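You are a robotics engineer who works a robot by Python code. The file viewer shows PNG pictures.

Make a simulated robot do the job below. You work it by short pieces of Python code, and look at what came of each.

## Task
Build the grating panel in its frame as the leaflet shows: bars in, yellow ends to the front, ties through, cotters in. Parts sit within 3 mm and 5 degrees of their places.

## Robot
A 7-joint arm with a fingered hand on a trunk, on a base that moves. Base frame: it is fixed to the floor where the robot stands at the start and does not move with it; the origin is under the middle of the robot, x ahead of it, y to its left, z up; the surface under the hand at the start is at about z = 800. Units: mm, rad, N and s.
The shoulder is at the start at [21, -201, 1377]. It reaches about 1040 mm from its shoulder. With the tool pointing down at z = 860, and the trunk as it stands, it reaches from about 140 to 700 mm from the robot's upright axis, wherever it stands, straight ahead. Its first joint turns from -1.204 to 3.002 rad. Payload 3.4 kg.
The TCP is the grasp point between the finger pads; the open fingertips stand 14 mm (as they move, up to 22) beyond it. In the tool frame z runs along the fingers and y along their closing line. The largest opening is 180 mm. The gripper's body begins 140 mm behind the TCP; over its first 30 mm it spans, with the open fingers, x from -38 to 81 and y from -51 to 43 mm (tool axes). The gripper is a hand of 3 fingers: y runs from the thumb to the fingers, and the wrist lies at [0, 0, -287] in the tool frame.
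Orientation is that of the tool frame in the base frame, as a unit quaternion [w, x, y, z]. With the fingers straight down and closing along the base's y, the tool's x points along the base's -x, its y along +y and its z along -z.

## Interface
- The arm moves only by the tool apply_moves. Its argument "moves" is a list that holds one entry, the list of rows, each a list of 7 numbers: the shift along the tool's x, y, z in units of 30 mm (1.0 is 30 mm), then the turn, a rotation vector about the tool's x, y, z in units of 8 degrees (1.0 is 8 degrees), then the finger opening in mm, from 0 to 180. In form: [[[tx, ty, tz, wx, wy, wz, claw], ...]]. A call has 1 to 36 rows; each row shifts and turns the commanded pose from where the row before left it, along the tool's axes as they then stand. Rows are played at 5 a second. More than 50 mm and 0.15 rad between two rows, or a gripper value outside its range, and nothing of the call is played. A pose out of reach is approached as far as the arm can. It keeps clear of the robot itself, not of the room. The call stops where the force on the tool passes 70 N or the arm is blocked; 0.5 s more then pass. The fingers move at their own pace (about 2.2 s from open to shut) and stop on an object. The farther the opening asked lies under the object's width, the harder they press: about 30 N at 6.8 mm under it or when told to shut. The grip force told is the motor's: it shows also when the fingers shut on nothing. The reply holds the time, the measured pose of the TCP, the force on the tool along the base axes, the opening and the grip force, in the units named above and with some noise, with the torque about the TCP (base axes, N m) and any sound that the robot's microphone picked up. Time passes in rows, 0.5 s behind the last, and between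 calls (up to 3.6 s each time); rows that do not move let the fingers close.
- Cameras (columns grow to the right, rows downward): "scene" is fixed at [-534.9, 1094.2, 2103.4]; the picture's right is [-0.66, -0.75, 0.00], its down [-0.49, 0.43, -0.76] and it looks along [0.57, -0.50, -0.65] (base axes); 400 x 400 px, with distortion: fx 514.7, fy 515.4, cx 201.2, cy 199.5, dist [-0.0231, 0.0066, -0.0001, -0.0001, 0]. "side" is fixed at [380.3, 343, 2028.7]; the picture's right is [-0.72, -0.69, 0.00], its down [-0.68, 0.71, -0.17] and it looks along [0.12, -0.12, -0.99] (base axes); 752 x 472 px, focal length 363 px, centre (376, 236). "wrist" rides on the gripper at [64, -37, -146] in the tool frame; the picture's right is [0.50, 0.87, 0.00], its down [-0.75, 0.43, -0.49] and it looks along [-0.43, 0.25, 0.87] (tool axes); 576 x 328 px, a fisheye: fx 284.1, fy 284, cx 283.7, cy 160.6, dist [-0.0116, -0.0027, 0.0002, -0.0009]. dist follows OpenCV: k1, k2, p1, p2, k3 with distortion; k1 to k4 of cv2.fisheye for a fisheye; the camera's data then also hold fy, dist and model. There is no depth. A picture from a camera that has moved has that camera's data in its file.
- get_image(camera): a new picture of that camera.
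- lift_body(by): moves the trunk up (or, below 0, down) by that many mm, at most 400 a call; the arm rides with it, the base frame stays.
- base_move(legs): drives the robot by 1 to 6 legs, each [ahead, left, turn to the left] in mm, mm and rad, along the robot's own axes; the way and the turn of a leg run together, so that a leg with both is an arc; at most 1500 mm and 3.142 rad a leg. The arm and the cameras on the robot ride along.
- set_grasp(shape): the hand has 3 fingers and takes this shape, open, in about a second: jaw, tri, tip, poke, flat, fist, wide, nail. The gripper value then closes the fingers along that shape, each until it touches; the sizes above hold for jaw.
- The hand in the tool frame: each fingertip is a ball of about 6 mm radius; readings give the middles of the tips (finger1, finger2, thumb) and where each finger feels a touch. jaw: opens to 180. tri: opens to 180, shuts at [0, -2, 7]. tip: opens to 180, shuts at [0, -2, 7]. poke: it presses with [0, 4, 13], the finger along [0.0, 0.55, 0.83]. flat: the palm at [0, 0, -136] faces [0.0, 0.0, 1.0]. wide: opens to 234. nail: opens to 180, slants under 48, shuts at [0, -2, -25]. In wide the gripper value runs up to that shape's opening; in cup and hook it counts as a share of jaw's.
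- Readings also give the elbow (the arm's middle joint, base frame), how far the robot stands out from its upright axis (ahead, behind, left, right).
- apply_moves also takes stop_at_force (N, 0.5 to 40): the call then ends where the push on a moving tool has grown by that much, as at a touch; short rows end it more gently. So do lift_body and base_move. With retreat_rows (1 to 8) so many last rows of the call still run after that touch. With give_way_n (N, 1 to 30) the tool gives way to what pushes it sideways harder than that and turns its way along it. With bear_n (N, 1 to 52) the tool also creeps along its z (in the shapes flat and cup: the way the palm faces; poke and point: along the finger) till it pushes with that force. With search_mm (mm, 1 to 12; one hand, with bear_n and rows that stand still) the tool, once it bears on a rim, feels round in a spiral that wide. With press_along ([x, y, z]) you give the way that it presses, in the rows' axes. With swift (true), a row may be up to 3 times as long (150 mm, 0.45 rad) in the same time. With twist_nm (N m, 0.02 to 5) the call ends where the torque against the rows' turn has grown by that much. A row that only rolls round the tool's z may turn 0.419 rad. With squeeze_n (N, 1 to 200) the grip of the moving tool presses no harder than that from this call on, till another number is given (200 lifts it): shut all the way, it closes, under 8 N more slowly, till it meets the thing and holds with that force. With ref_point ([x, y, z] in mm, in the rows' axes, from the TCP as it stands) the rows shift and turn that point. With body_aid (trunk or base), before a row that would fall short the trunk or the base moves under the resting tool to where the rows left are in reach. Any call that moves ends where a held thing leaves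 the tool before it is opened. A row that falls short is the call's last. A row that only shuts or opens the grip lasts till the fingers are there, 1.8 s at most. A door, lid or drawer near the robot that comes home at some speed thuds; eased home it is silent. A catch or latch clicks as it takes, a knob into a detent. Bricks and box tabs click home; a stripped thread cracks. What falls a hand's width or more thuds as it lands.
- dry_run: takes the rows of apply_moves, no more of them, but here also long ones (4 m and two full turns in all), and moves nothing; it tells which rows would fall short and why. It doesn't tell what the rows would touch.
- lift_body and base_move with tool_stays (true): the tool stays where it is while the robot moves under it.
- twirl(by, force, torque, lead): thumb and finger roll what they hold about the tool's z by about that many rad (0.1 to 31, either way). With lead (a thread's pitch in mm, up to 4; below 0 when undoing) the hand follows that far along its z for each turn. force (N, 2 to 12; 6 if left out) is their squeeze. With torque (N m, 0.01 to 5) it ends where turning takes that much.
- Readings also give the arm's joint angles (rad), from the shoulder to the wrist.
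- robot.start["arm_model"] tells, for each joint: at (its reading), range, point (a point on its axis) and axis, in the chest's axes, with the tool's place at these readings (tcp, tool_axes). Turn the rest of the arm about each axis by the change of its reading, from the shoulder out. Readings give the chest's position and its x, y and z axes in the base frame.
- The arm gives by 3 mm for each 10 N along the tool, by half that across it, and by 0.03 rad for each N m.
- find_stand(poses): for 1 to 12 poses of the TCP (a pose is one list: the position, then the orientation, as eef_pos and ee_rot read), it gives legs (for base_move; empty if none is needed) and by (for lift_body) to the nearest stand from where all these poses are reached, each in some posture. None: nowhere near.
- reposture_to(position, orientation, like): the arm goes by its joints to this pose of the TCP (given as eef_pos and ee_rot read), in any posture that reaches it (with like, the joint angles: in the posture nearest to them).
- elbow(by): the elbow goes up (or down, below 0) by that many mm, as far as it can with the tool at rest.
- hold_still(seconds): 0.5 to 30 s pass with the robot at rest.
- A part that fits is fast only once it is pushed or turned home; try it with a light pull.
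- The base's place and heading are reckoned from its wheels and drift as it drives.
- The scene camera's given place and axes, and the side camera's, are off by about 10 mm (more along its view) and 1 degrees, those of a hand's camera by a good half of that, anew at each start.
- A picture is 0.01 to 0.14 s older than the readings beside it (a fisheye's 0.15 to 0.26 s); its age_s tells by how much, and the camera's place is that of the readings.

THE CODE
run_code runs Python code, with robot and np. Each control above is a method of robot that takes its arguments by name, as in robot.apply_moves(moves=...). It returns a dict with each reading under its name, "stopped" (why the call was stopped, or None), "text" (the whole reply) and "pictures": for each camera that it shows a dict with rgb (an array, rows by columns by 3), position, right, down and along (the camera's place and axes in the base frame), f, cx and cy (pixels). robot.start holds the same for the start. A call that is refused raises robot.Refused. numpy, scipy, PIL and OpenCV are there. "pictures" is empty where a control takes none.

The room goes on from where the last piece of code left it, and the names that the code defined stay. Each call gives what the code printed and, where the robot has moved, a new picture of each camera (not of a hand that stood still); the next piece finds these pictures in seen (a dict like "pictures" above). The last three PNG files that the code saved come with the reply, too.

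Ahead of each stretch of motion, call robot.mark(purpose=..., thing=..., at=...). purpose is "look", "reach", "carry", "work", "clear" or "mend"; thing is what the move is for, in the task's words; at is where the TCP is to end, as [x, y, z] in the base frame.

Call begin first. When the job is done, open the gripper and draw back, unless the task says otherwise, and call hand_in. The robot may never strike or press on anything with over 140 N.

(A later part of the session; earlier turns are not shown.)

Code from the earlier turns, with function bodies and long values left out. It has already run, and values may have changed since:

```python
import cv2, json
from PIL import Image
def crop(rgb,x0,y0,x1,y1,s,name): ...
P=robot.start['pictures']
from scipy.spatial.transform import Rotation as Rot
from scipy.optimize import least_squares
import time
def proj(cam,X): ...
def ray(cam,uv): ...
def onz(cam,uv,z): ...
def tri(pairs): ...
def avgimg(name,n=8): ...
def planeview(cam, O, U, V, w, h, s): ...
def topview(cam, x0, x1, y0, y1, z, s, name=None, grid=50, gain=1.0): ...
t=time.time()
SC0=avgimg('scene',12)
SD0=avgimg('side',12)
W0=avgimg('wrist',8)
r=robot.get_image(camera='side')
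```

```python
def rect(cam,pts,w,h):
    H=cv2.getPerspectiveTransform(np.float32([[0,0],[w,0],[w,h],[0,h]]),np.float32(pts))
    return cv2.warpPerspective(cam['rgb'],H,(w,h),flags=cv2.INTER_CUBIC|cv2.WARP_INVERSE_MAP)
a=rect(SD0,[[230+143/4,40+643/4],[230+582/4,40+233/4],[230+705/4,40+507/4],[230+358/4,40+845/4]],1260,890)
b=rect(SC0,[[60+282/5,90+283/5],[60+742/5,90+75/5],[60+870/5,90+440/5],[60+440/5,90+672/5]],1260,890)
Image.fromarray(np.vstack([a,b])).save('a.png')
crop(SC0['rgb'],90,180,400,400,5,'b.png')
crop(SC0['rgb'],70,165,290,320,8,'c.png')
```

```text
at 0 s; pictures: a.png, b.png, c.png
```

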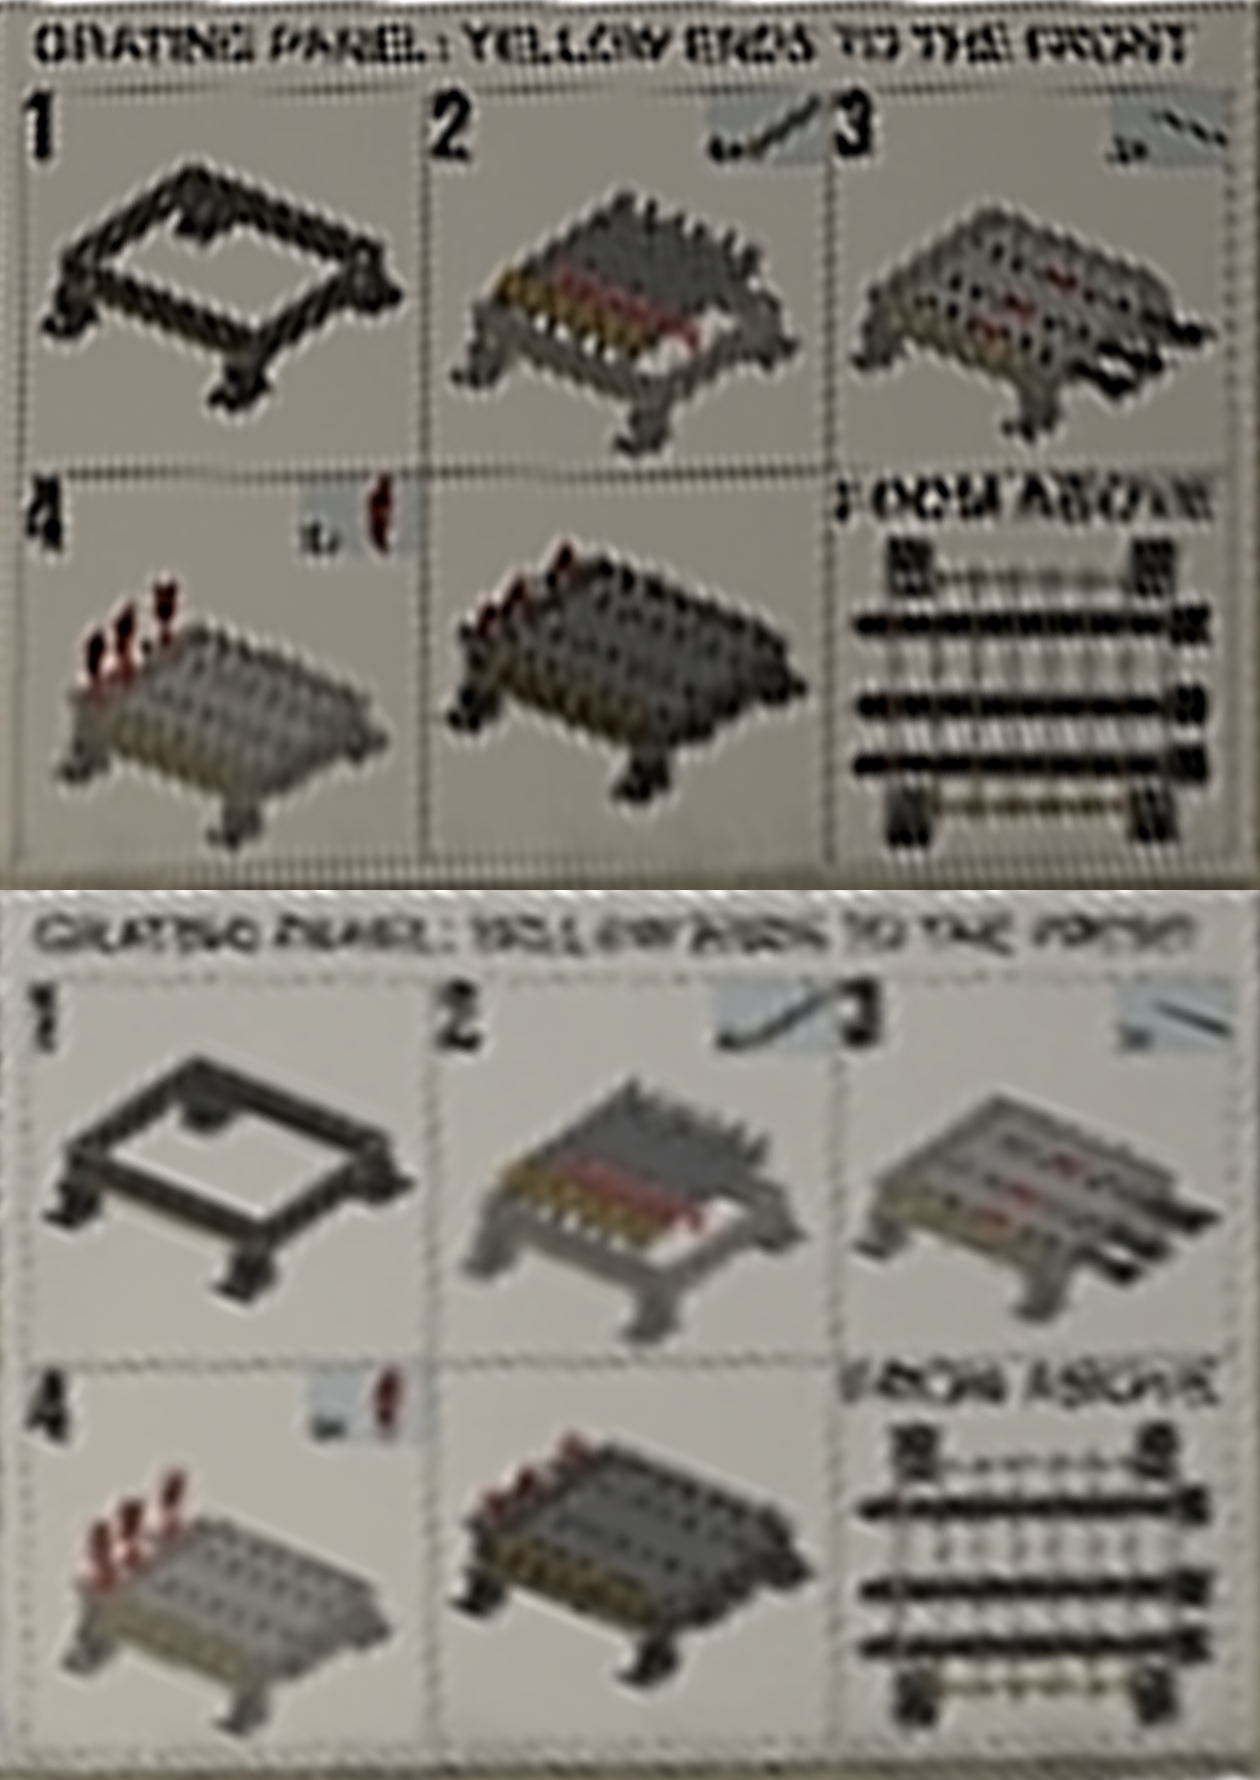

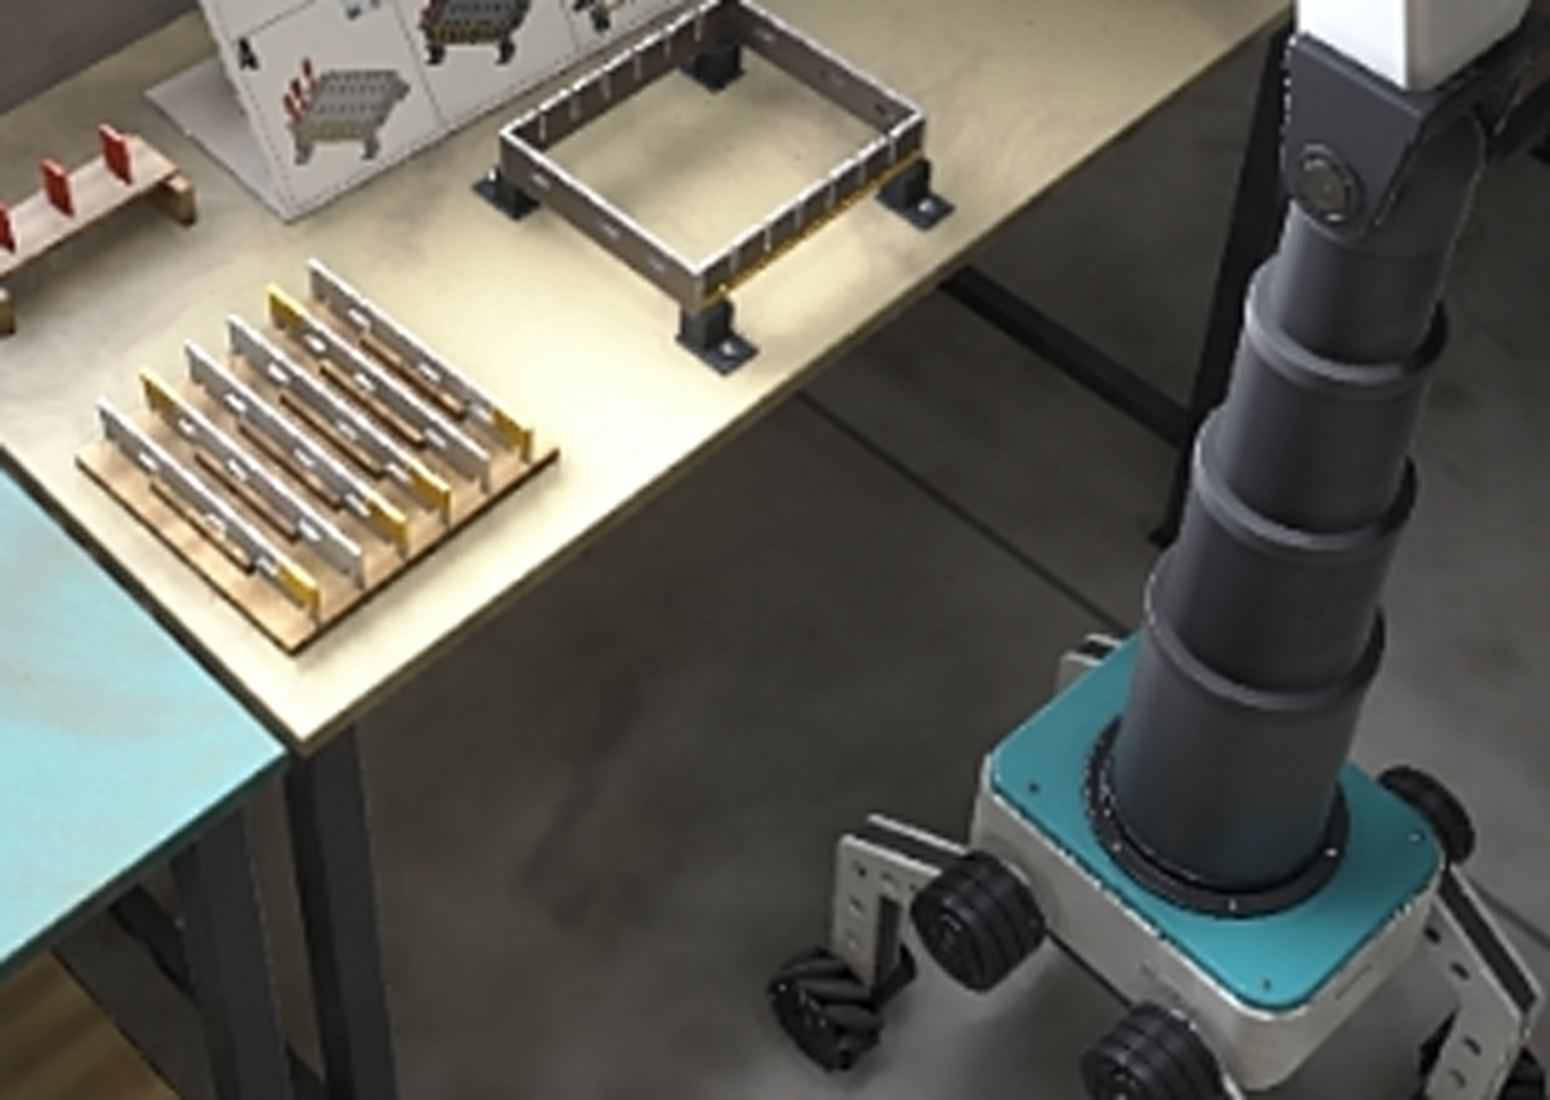

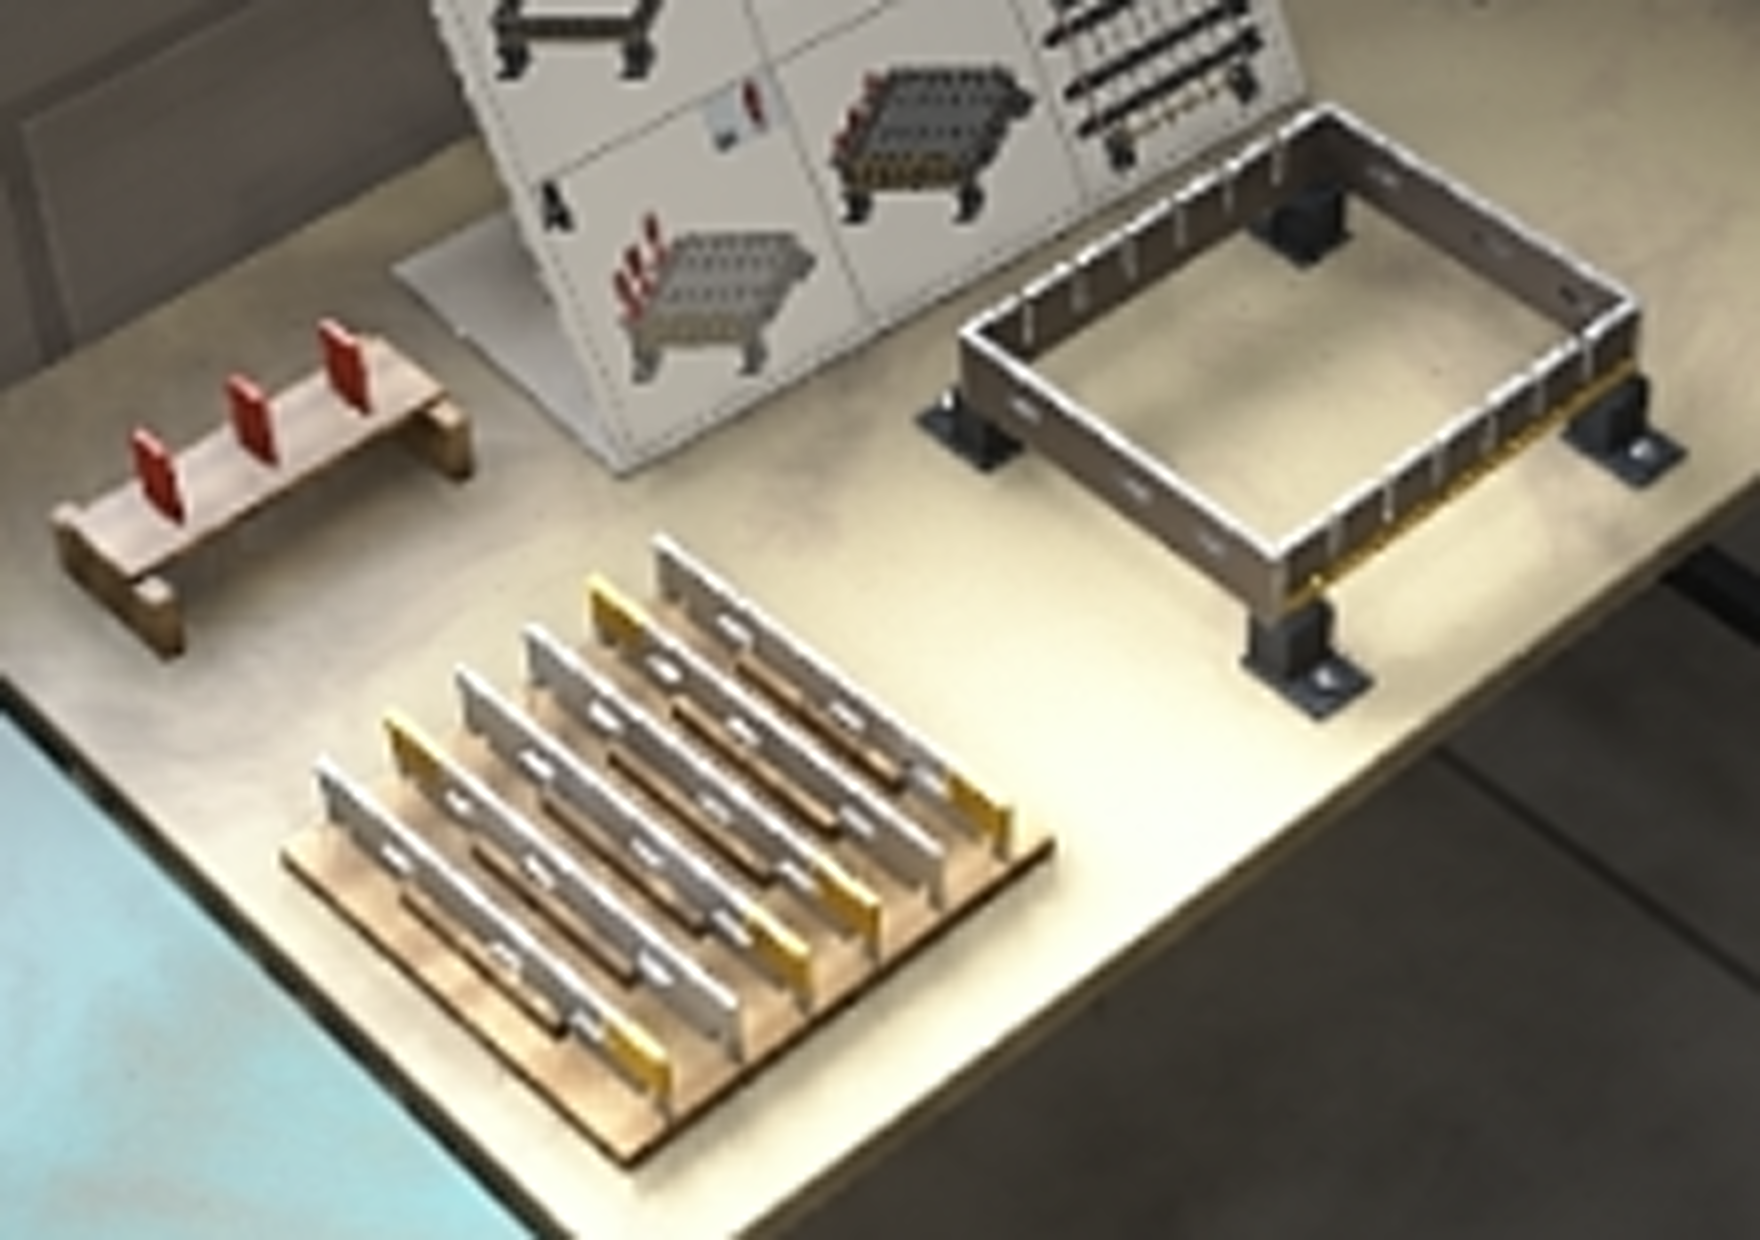

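```python
AM=robot.start['arm_model']
Jat=np.array(AM['at']); Jr=np.array(AM['range']); Jp=np.array(AM['point']); Ja=np.array(AM['axis']); Ja/=np.linalg.norm(Ja,axis=1)[:,None]
T0=np.array(AM['tcp']); R0=Rot.from_matrix(np.array(AM['tool_axes']).T).as_matrix()
def fk(q):
    R=np.eye(3); t=np.zeros(3); pts=[]
    for i in range(7):
        pts.append(R@Jp[i]+t)
        Ri=Rot.from_rotvec(Ja[i]*(q[i]-Jat[i])).as_matrix()
        t=t+R@(Jp[i]-Ri@Jp[i]); R=R@Ri
    return R@T0+t,R@R0,np.array(pts)
def q2R(q): return Rot.from_quat([q[1],q[2],q[3],q[0]]).as_matrix()
def R2q(R):
    x=Rot.from_matrix(R).as_quat(); return [float(x[3]),float(x[0]),float(x[1]),float(x[2])]
RD=np.diag([-1.,1,-1])
def Rz(a): return Rot.from_euler('z',a,degrees=True).as_matrix()
def Ry(a): return Rot.from_euler('y',a,degrees=True).as_matrix()
def Rx(a): return Rot.from_euler('x',a,degrees=True).as_matrix()
def Ryaw(a): return Rz(a)@RD
def ik(p,R,base,q0,chz=1375.4,w=3):
    B=Rz(np.degrees(base[2])); c=np.array([base[0],base[1],chz])+B@np.array([1.2,-9,0])
    pl=B.T@(np.array(p)-c); Rl=B.T@R
    def f(q):
        t,Rq,_=fk(q); return np.r_[t-pl,300*Rot.from_matrix(Rq@Rl.T).as_rotvec(),w*0.1*(q-q0)]
    s=least_squares(f,np.clip(q0,Jr[:,0]+.02,Jr[:,1]-.02),bounds=(Jr[:,0]+.01,Jr[:,1]-.01))
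    return s.x,np.linalg.norm(s.fun[:6]),B@fk(s.x)[2][3]+c
np.set_printoptions(precision=2,suppress=True,linewidth=160)
for by in [380,450]:
  print('base',by)
  for p,yw in [([435,400,845],0),([435,595,845],0),([435,555,845],180),([445,30,880],0),([445,200,880],0),([445,30,880],180),([445,200,880],180)]:
    q0=Jat.copy(); q0[6]-=np.radians(yw)
    q,e,el=ik(p,Ryaw(yw),[0,by,0],q0); print(p,yw,q,round(e,1),el)
print(robot.find_stand(poses=[[435,400,845]+R2q(RD),[435,595,845]+R2q(RD),[445,20,880]+R2q(RD),[445,20,980]+R2q(RD),[435,595,980]+R2q(RD)]))
crop(SC0['rgb'],270,10,370,140,10,'a.png')
crop(SD0['rgb'],465,0,605,145,9,'b.png')
```

```text
base 380
[435, 400, 845] 0 [ 0.86  0.37 -1.25  1.57 -2.22  1.59  2.66] 0.0 [ 306.55   66.15 1145.99]
[435, 595, 845] 0 [ 0.94 -0.12 -1.31  1.11 -2.28  1.55  2.72] 0.0 [ 327.79  254.35 1159.76]
[435, 555, 845] 180 [ 0.92 -0.02 -1.3   1.23 -2.27  1.57 -0.42] 0.0 [ 329.38  213.27 1151.57]
[445, 30, 880] 0 [ 0.8   1.15 -1.12  1.67 -1.89  1.33  2.06] 0.0 [ 159.16 -162.51 1260.94]
[445, 200, 880] 0 [ 0.85  0.83 -1.16  1.76 -2.05  1.51  2.41] 0.0 [ 237.41  -88.71 1203.8 ]
[445, 30, 880] 180 [ 0.8   1.15 -1.12  1.67 -1.89  1.33 -1.08] 0.0 [ 159.24 -162.46 1260.91]
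[445, 200, 880] 180 [ 0.85  0.83 -1.16  1.76 -2.05  1.51 -0.73] 0.0 [ 237.45  -88.7  1203.83]
base 450
[435, 400, 845] 0 [ 0.84  0.53 -1.22  1.66 -2.18  1.56  2.59] 0.0 [ 284.06   76.39 1155.75]
[435, 595, 845] 0 [ 0.91  0.06 -1.29  1.32 -2.26  1.59  2.72] 0.0 [ 328.26  253.48 1147.32]
[435, 555, 845] 180 [ 0.89  0.16 -1.28  1.41 -2.25  1.59 -0.43] 0.0 [ 324.22  214.65 1144.21]
[445, 30, 880] 0 [ 0.78  1.24 -1.12  1.57 -1.81  1.27  1.88] 0.0 [ 135.47 -107.29 1280.41]
[445, 200, 880] 0 [ 0.83  0.98 -1.14  1.75 -1.99  1.44  2.28] 0.0 [ 203.25  -56.21 1227.18]
[445, 30, 880] 180 [ 0.78  1.24 -1.12  1.57 -1.81  1.27 -1.26] 0.0 [ 135.58 -107.24 1280.34]
[445, 200, 880] 180 [ 0.83  0.98 -1.14  1.75 -1.99  1.44 -0.86] 0.0 [ 203.3   -56.18 1227.19]
{'stopped': None, 'text': 'legs: [[150.0, 300.0, 0.0]]\nby: 0.0', 'legs': [[150.0, 300.0, 0.0]], 'by': 0.0, 'pictures': {}}
at 0 s; pictures: scene, wrist, side, a.png, b.png
```

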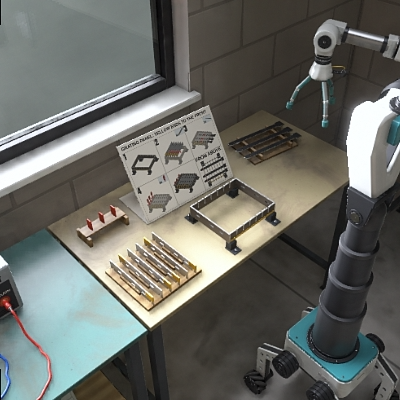

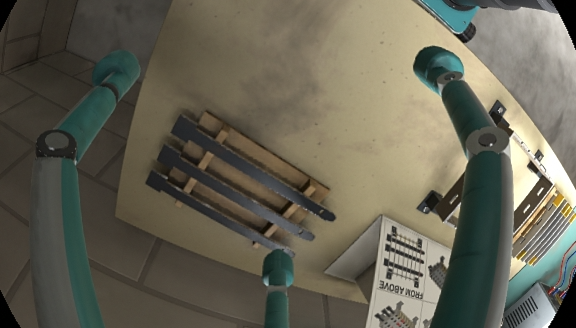

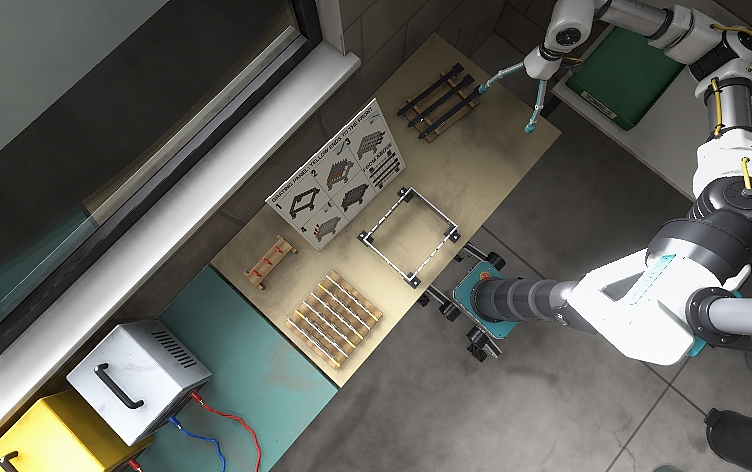

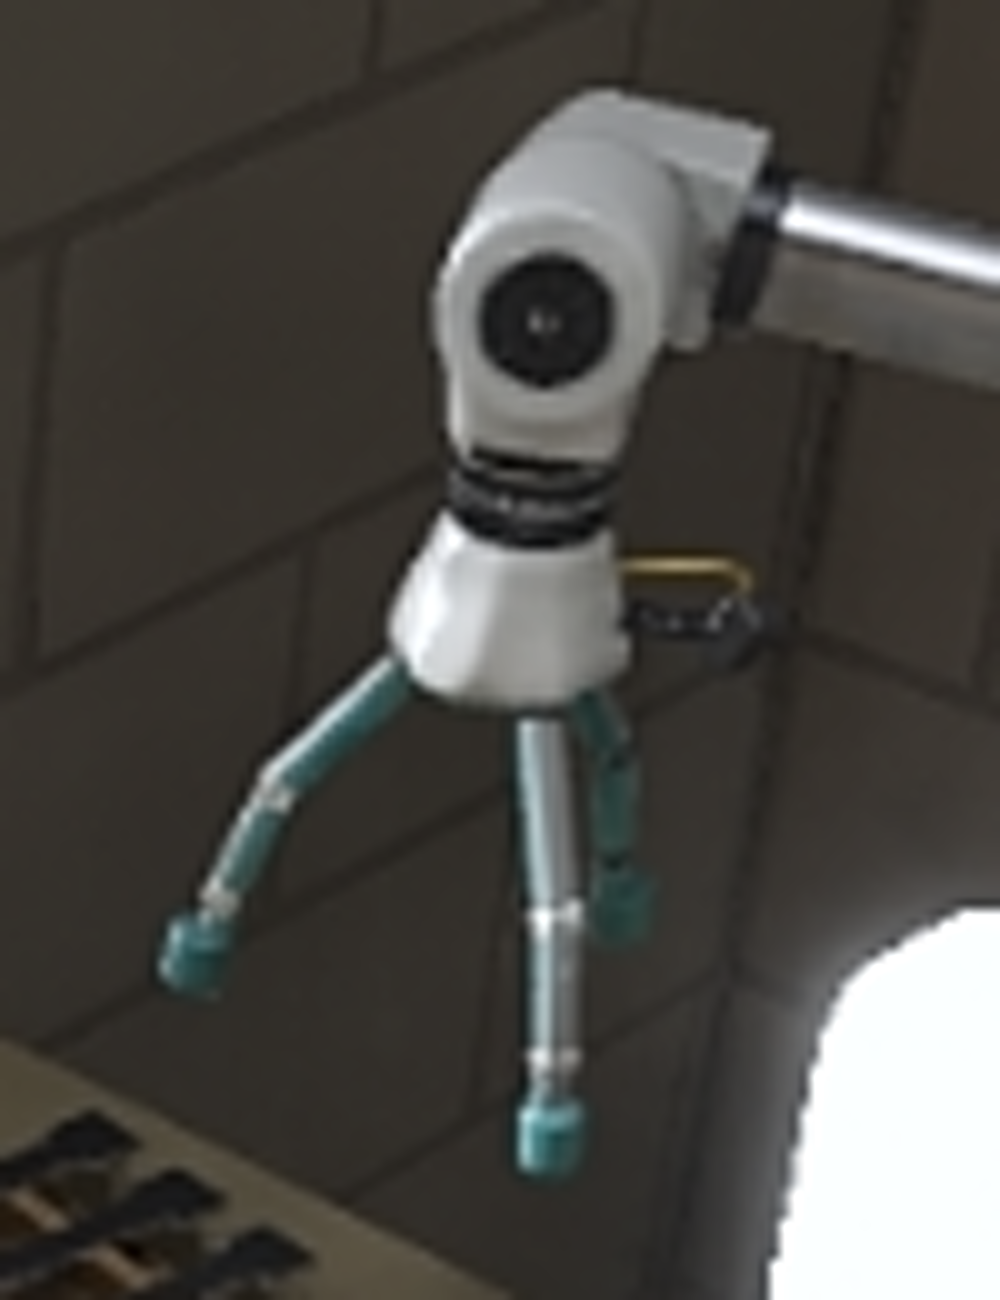

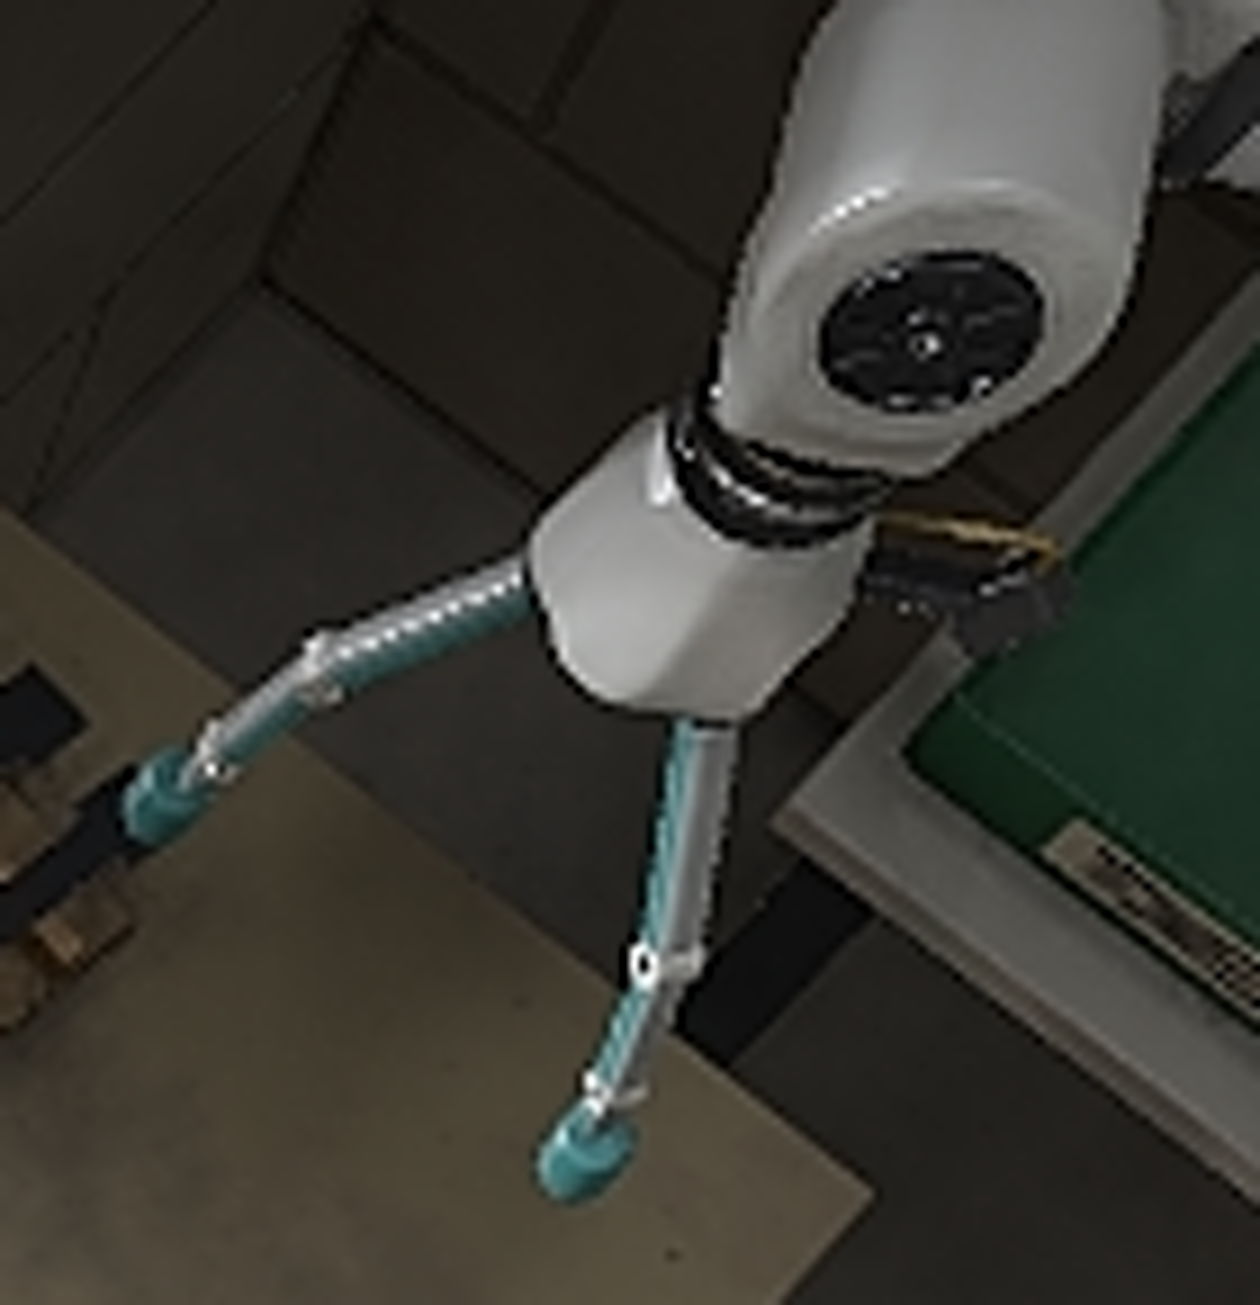

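```python
r=robot.start
print({k:v for k,v in r.items() if k in('eef_pos','ee_rot','fingertips')})
p=np.array(r['eef_pos']); R=q2R(r['ee_rot'])
c=r['pictures']['wrist']
print(R.T@(c['position']-p), R.T@c['right'],R.T@c['down'],R.T@c['along'])
def overlay(cam,polys,s=3,box=None,name='a.png',pts=None,gamma=1.0):
    rgb=cam['rgb']; x0,y0,x1,y1=box or (0,0,rgb.shape[1],rgb.shape[0])
    im=cv2.resize(np.ascontiguousarray(rgb[y0:y1,x0:x1]),None,fx=s,fy=s,interpolation=cv2.INTER_CUBIC)
    if gamma!=1: im=(255*(im/255.)**gamma).astype(np.uint8)
    for P_ in polys:
        col=(255,0,255)
        if isinstance(P_,tuple): P_,col=P_
        P_=np.asarray(P_,float); Q=[]
        for a,b in zip(P_[:-1],P_[1:]):
            n=max(2,int(np.linalg.norm(b-a)/6)+1); Q.append(np.linspace(a,b,n))
        uv=(proj(cam,np.vstack(Q))-[x0,y0]+.5)*s-.5
        if np.abs(uv).max()<2e4: cv2.polylines(im,[np.round(uv*16).astype(np.int32)],False,col,1,cv2.LINE_AA,4)
    if pts is not None:
        for u in (proj(cam,pts)-[x0,y0]+.5)*s-.5: cv2.circle(im,(int(round(u[0])),int(round(u[1]))),2,(255,0,0),-1)
    if name: Image.fromarray(im).save(name)
    return im
def ball(cam,X,rad):
    d=X-cam['position']; d/=np.linalg.norm(d); a=np.cross(d,[0,0,1.]); a/=np.linalg.norm(a); b=np.cross(d,a)
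    t=np.linspace(0,2*np.pi,25); return X+rad*(np.outer(np.cos(t),a)+np.outer(np.sin(t),b))
tips=[p+R@np.array(t) for t in r['fingertips']]
overlay(W0,[ball(W0,t,6) for t in tips],3,name='a.png',pts=tips)
overlay(SD0,[ball(SD0,t,6) for t in tips],10,(465,40,585,145),name='b.png',pts=tips)
```

```text
{'eef_pos': [479.8, -340.7, 1052.2], 'ee_rot': [-0.002, 0.0, 1.0, 0.001], 'fingertips': [[83.0, 47.4, 6.0], [-82.3, 48.4, 7.8], [0.2, -95.3, 6.5]]}
[  63.29  -37.21 -146.42] [0.5  0.87 0.  ] [-0.75  0.44 -0.49] [-0.43  0.24  0.87]
at 0 s; pictures: a.png, b.png
```

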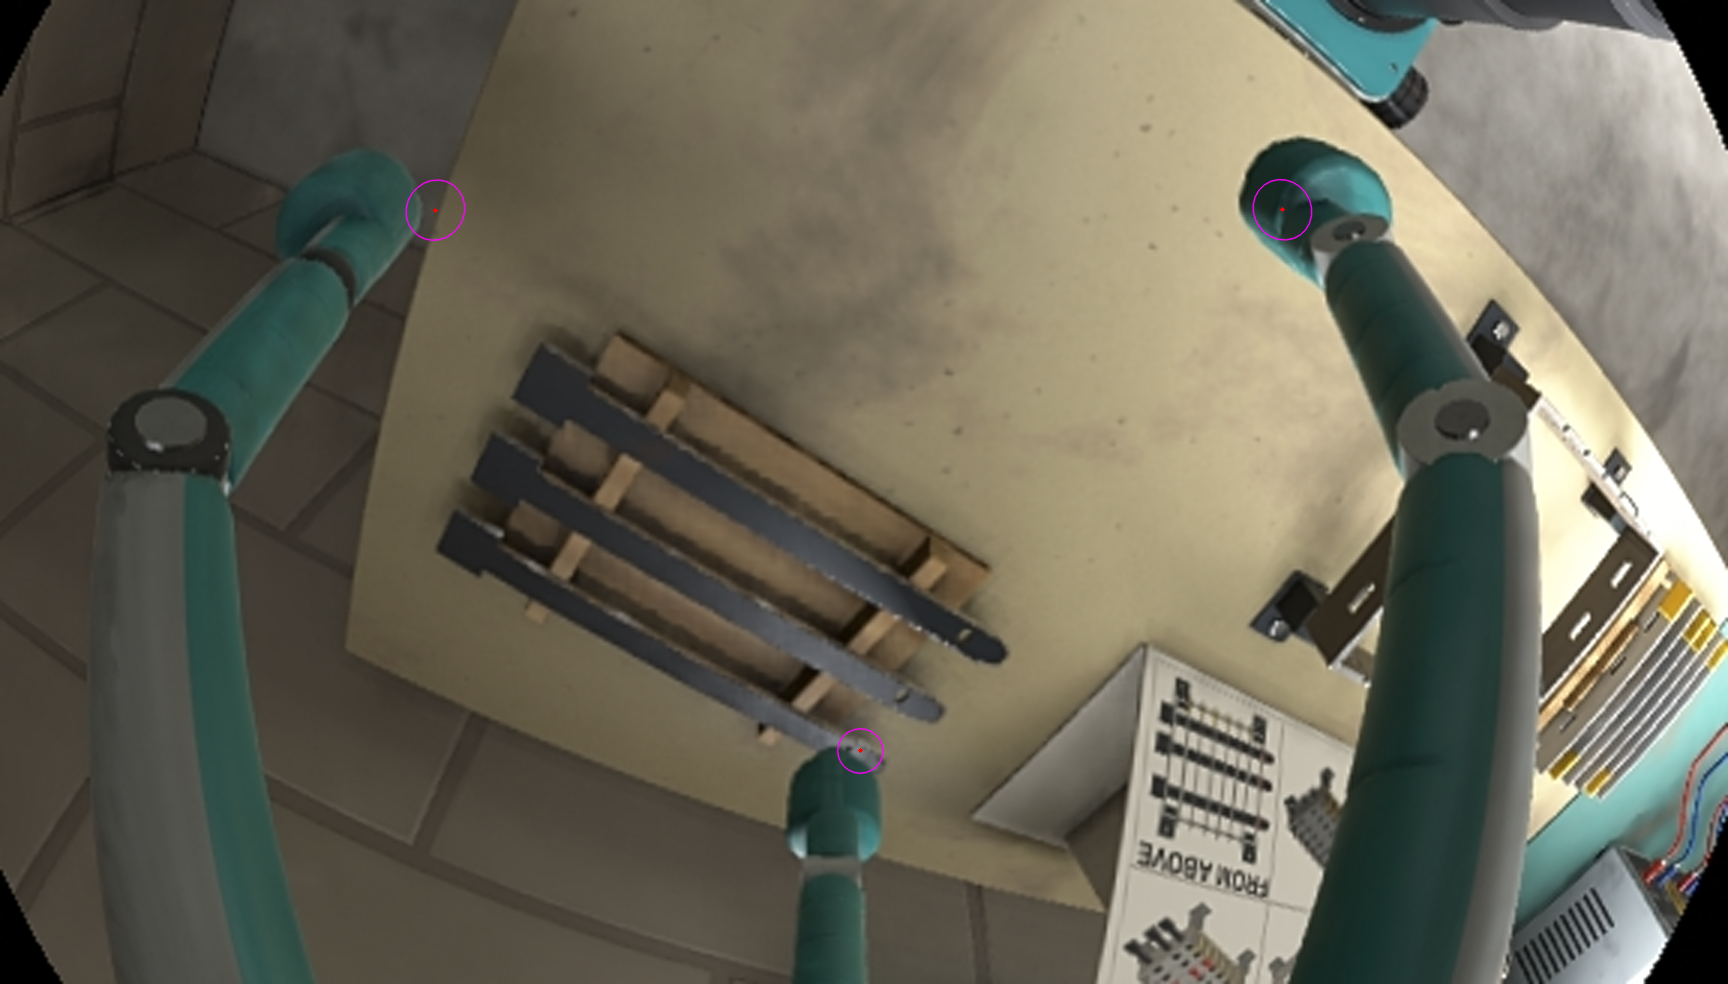

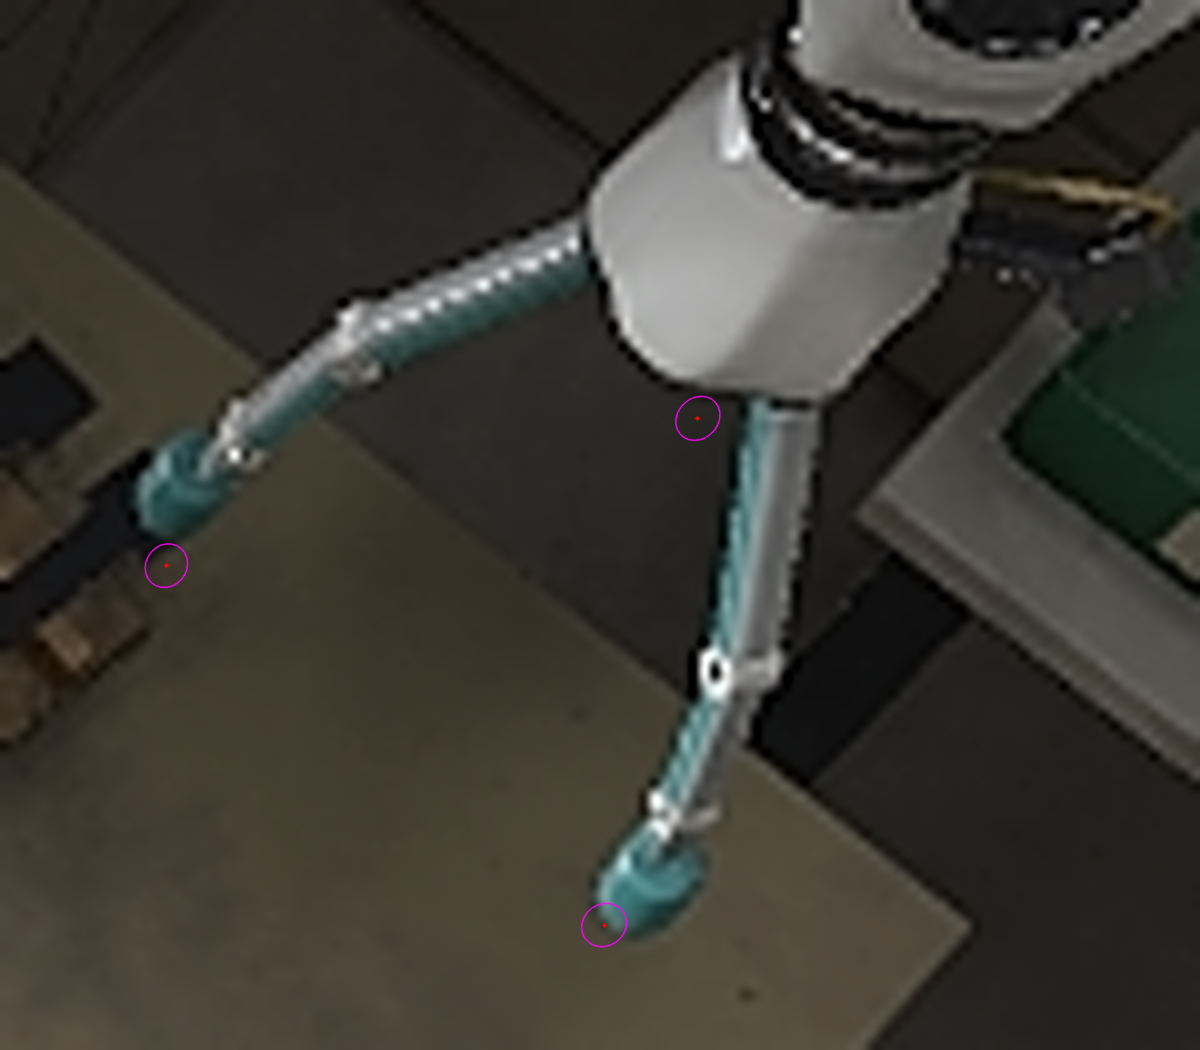

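```python
def show(r):
    print('\n'.join(l for l in r['text'].split('\n') if not l.startswith(('chest axes','stands out','trunk travel','shape','elbow'))))
robot.mark(purpose='reach',thing='first bar',at=[460,100,1052])
r=robot.base_move(legs=[[-20,440,0]])
show(r); LAST=r
```

```text
clock: 3.3
eef_pos: [460.2, 99.6, 1053.1]
ee_rot: [-0.001, 0.002, 1.0, 0.001]
force: [-0.7, -0.3, -0.9]
torque: [-0.04, 0.0, 0.01]
gripper_width: 179.8
grip_force: 0.0
fingertips: [[83.0, 47.4, 6.0], [-82.3, 48.4, 7.8], [0.2, -95.3, 6.5]]
joint angles: [1.068, 1.148, -1.005, 1.738, -1.756, 1.7, 2.091]
robot x, y, heading: [-15.6, 446.1, -0.005]
chest position: [-14.0, 437.2, 1377.2]
at 3 s; pictures: scene, wrist, side
```

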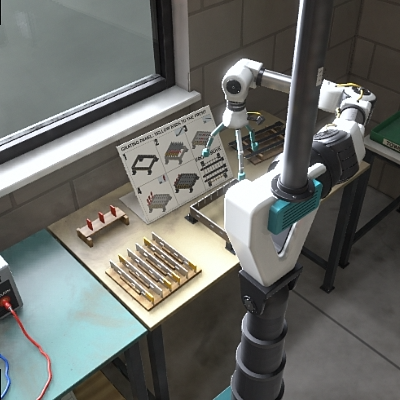

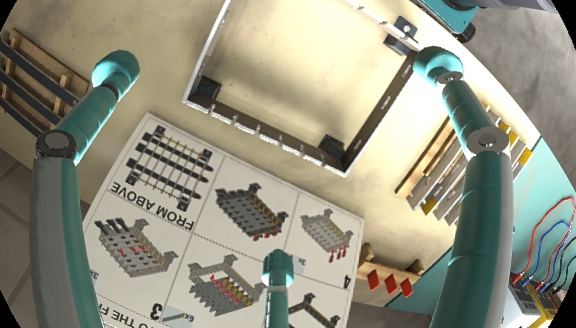

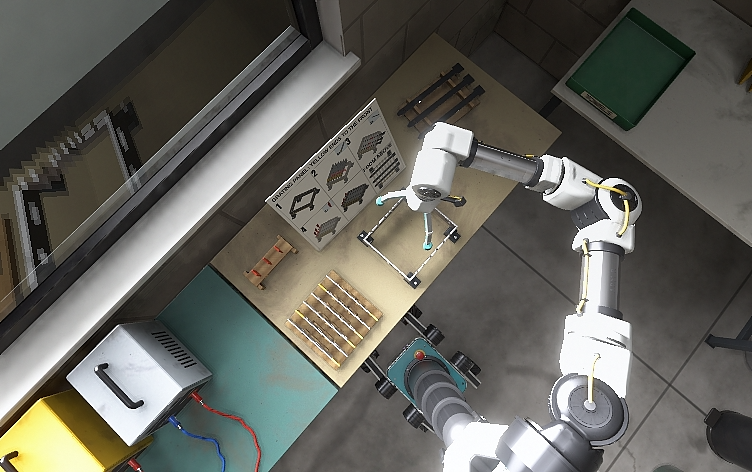

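```python
VIEWS={}
def snap(tag,n=6,name='wrist'):
    acc=None; ps=[]; Rs=[]
    for i in range(n):
        p=robot.get_image(camera=name)['pictures'][name]
        acc=p['rgb'].astype(float) if acc is None else acc+p['rgb']
        ps.append(p['position']); Rs.append(np.array([p['right'],p['down'],p['along']]))
    q=dict(p); q['rgb']=np.clip(acc/n+.5,0,255).astype(np.uint8); q['rgbf']=acc/n
    q['position']=np.mean(ps,0); Rm=Rot.from_matrix(np.array(Rs)).mean().as_matrix(); q['right'],q['down'],q['along']=Rm
    q['psd']=np.std(ps,0); q['rsd']=np.std([Rot.from_matrix(r_@Rm.T).as_rotvec() for r_ in Rs],0)
    q['reading']={k:v for k,v in LAST.items() if k not in('pictures','text')}
    VIEWS[tag]=q; return q
W1=snap('v1',8); print(W1['position'],W1['psd'],W1['rsd']*1000)
print(seen['wrist']['position'])
crop(W1['rgb'],170,0,450,190,6,'a.png')
im=cv2.resize(np.ascontiguousarray(W1['rgb'][105:328,70:430][::-1,::-1]),None,fx=5,fy=5,interpolation=cv2.INTER_CUBIC); Image.fromarray(im).save('b.png')
topview(W1,280,620,-80,640,865,2.4,'c.png')
```

```text
[ 397.5   64.4 1199.9] [0. 0. 0.] [0. 0. 0.]
[ 397.5   64.4 1199.9]
at 3 s; pictures: a.png, b.png, c.png
```

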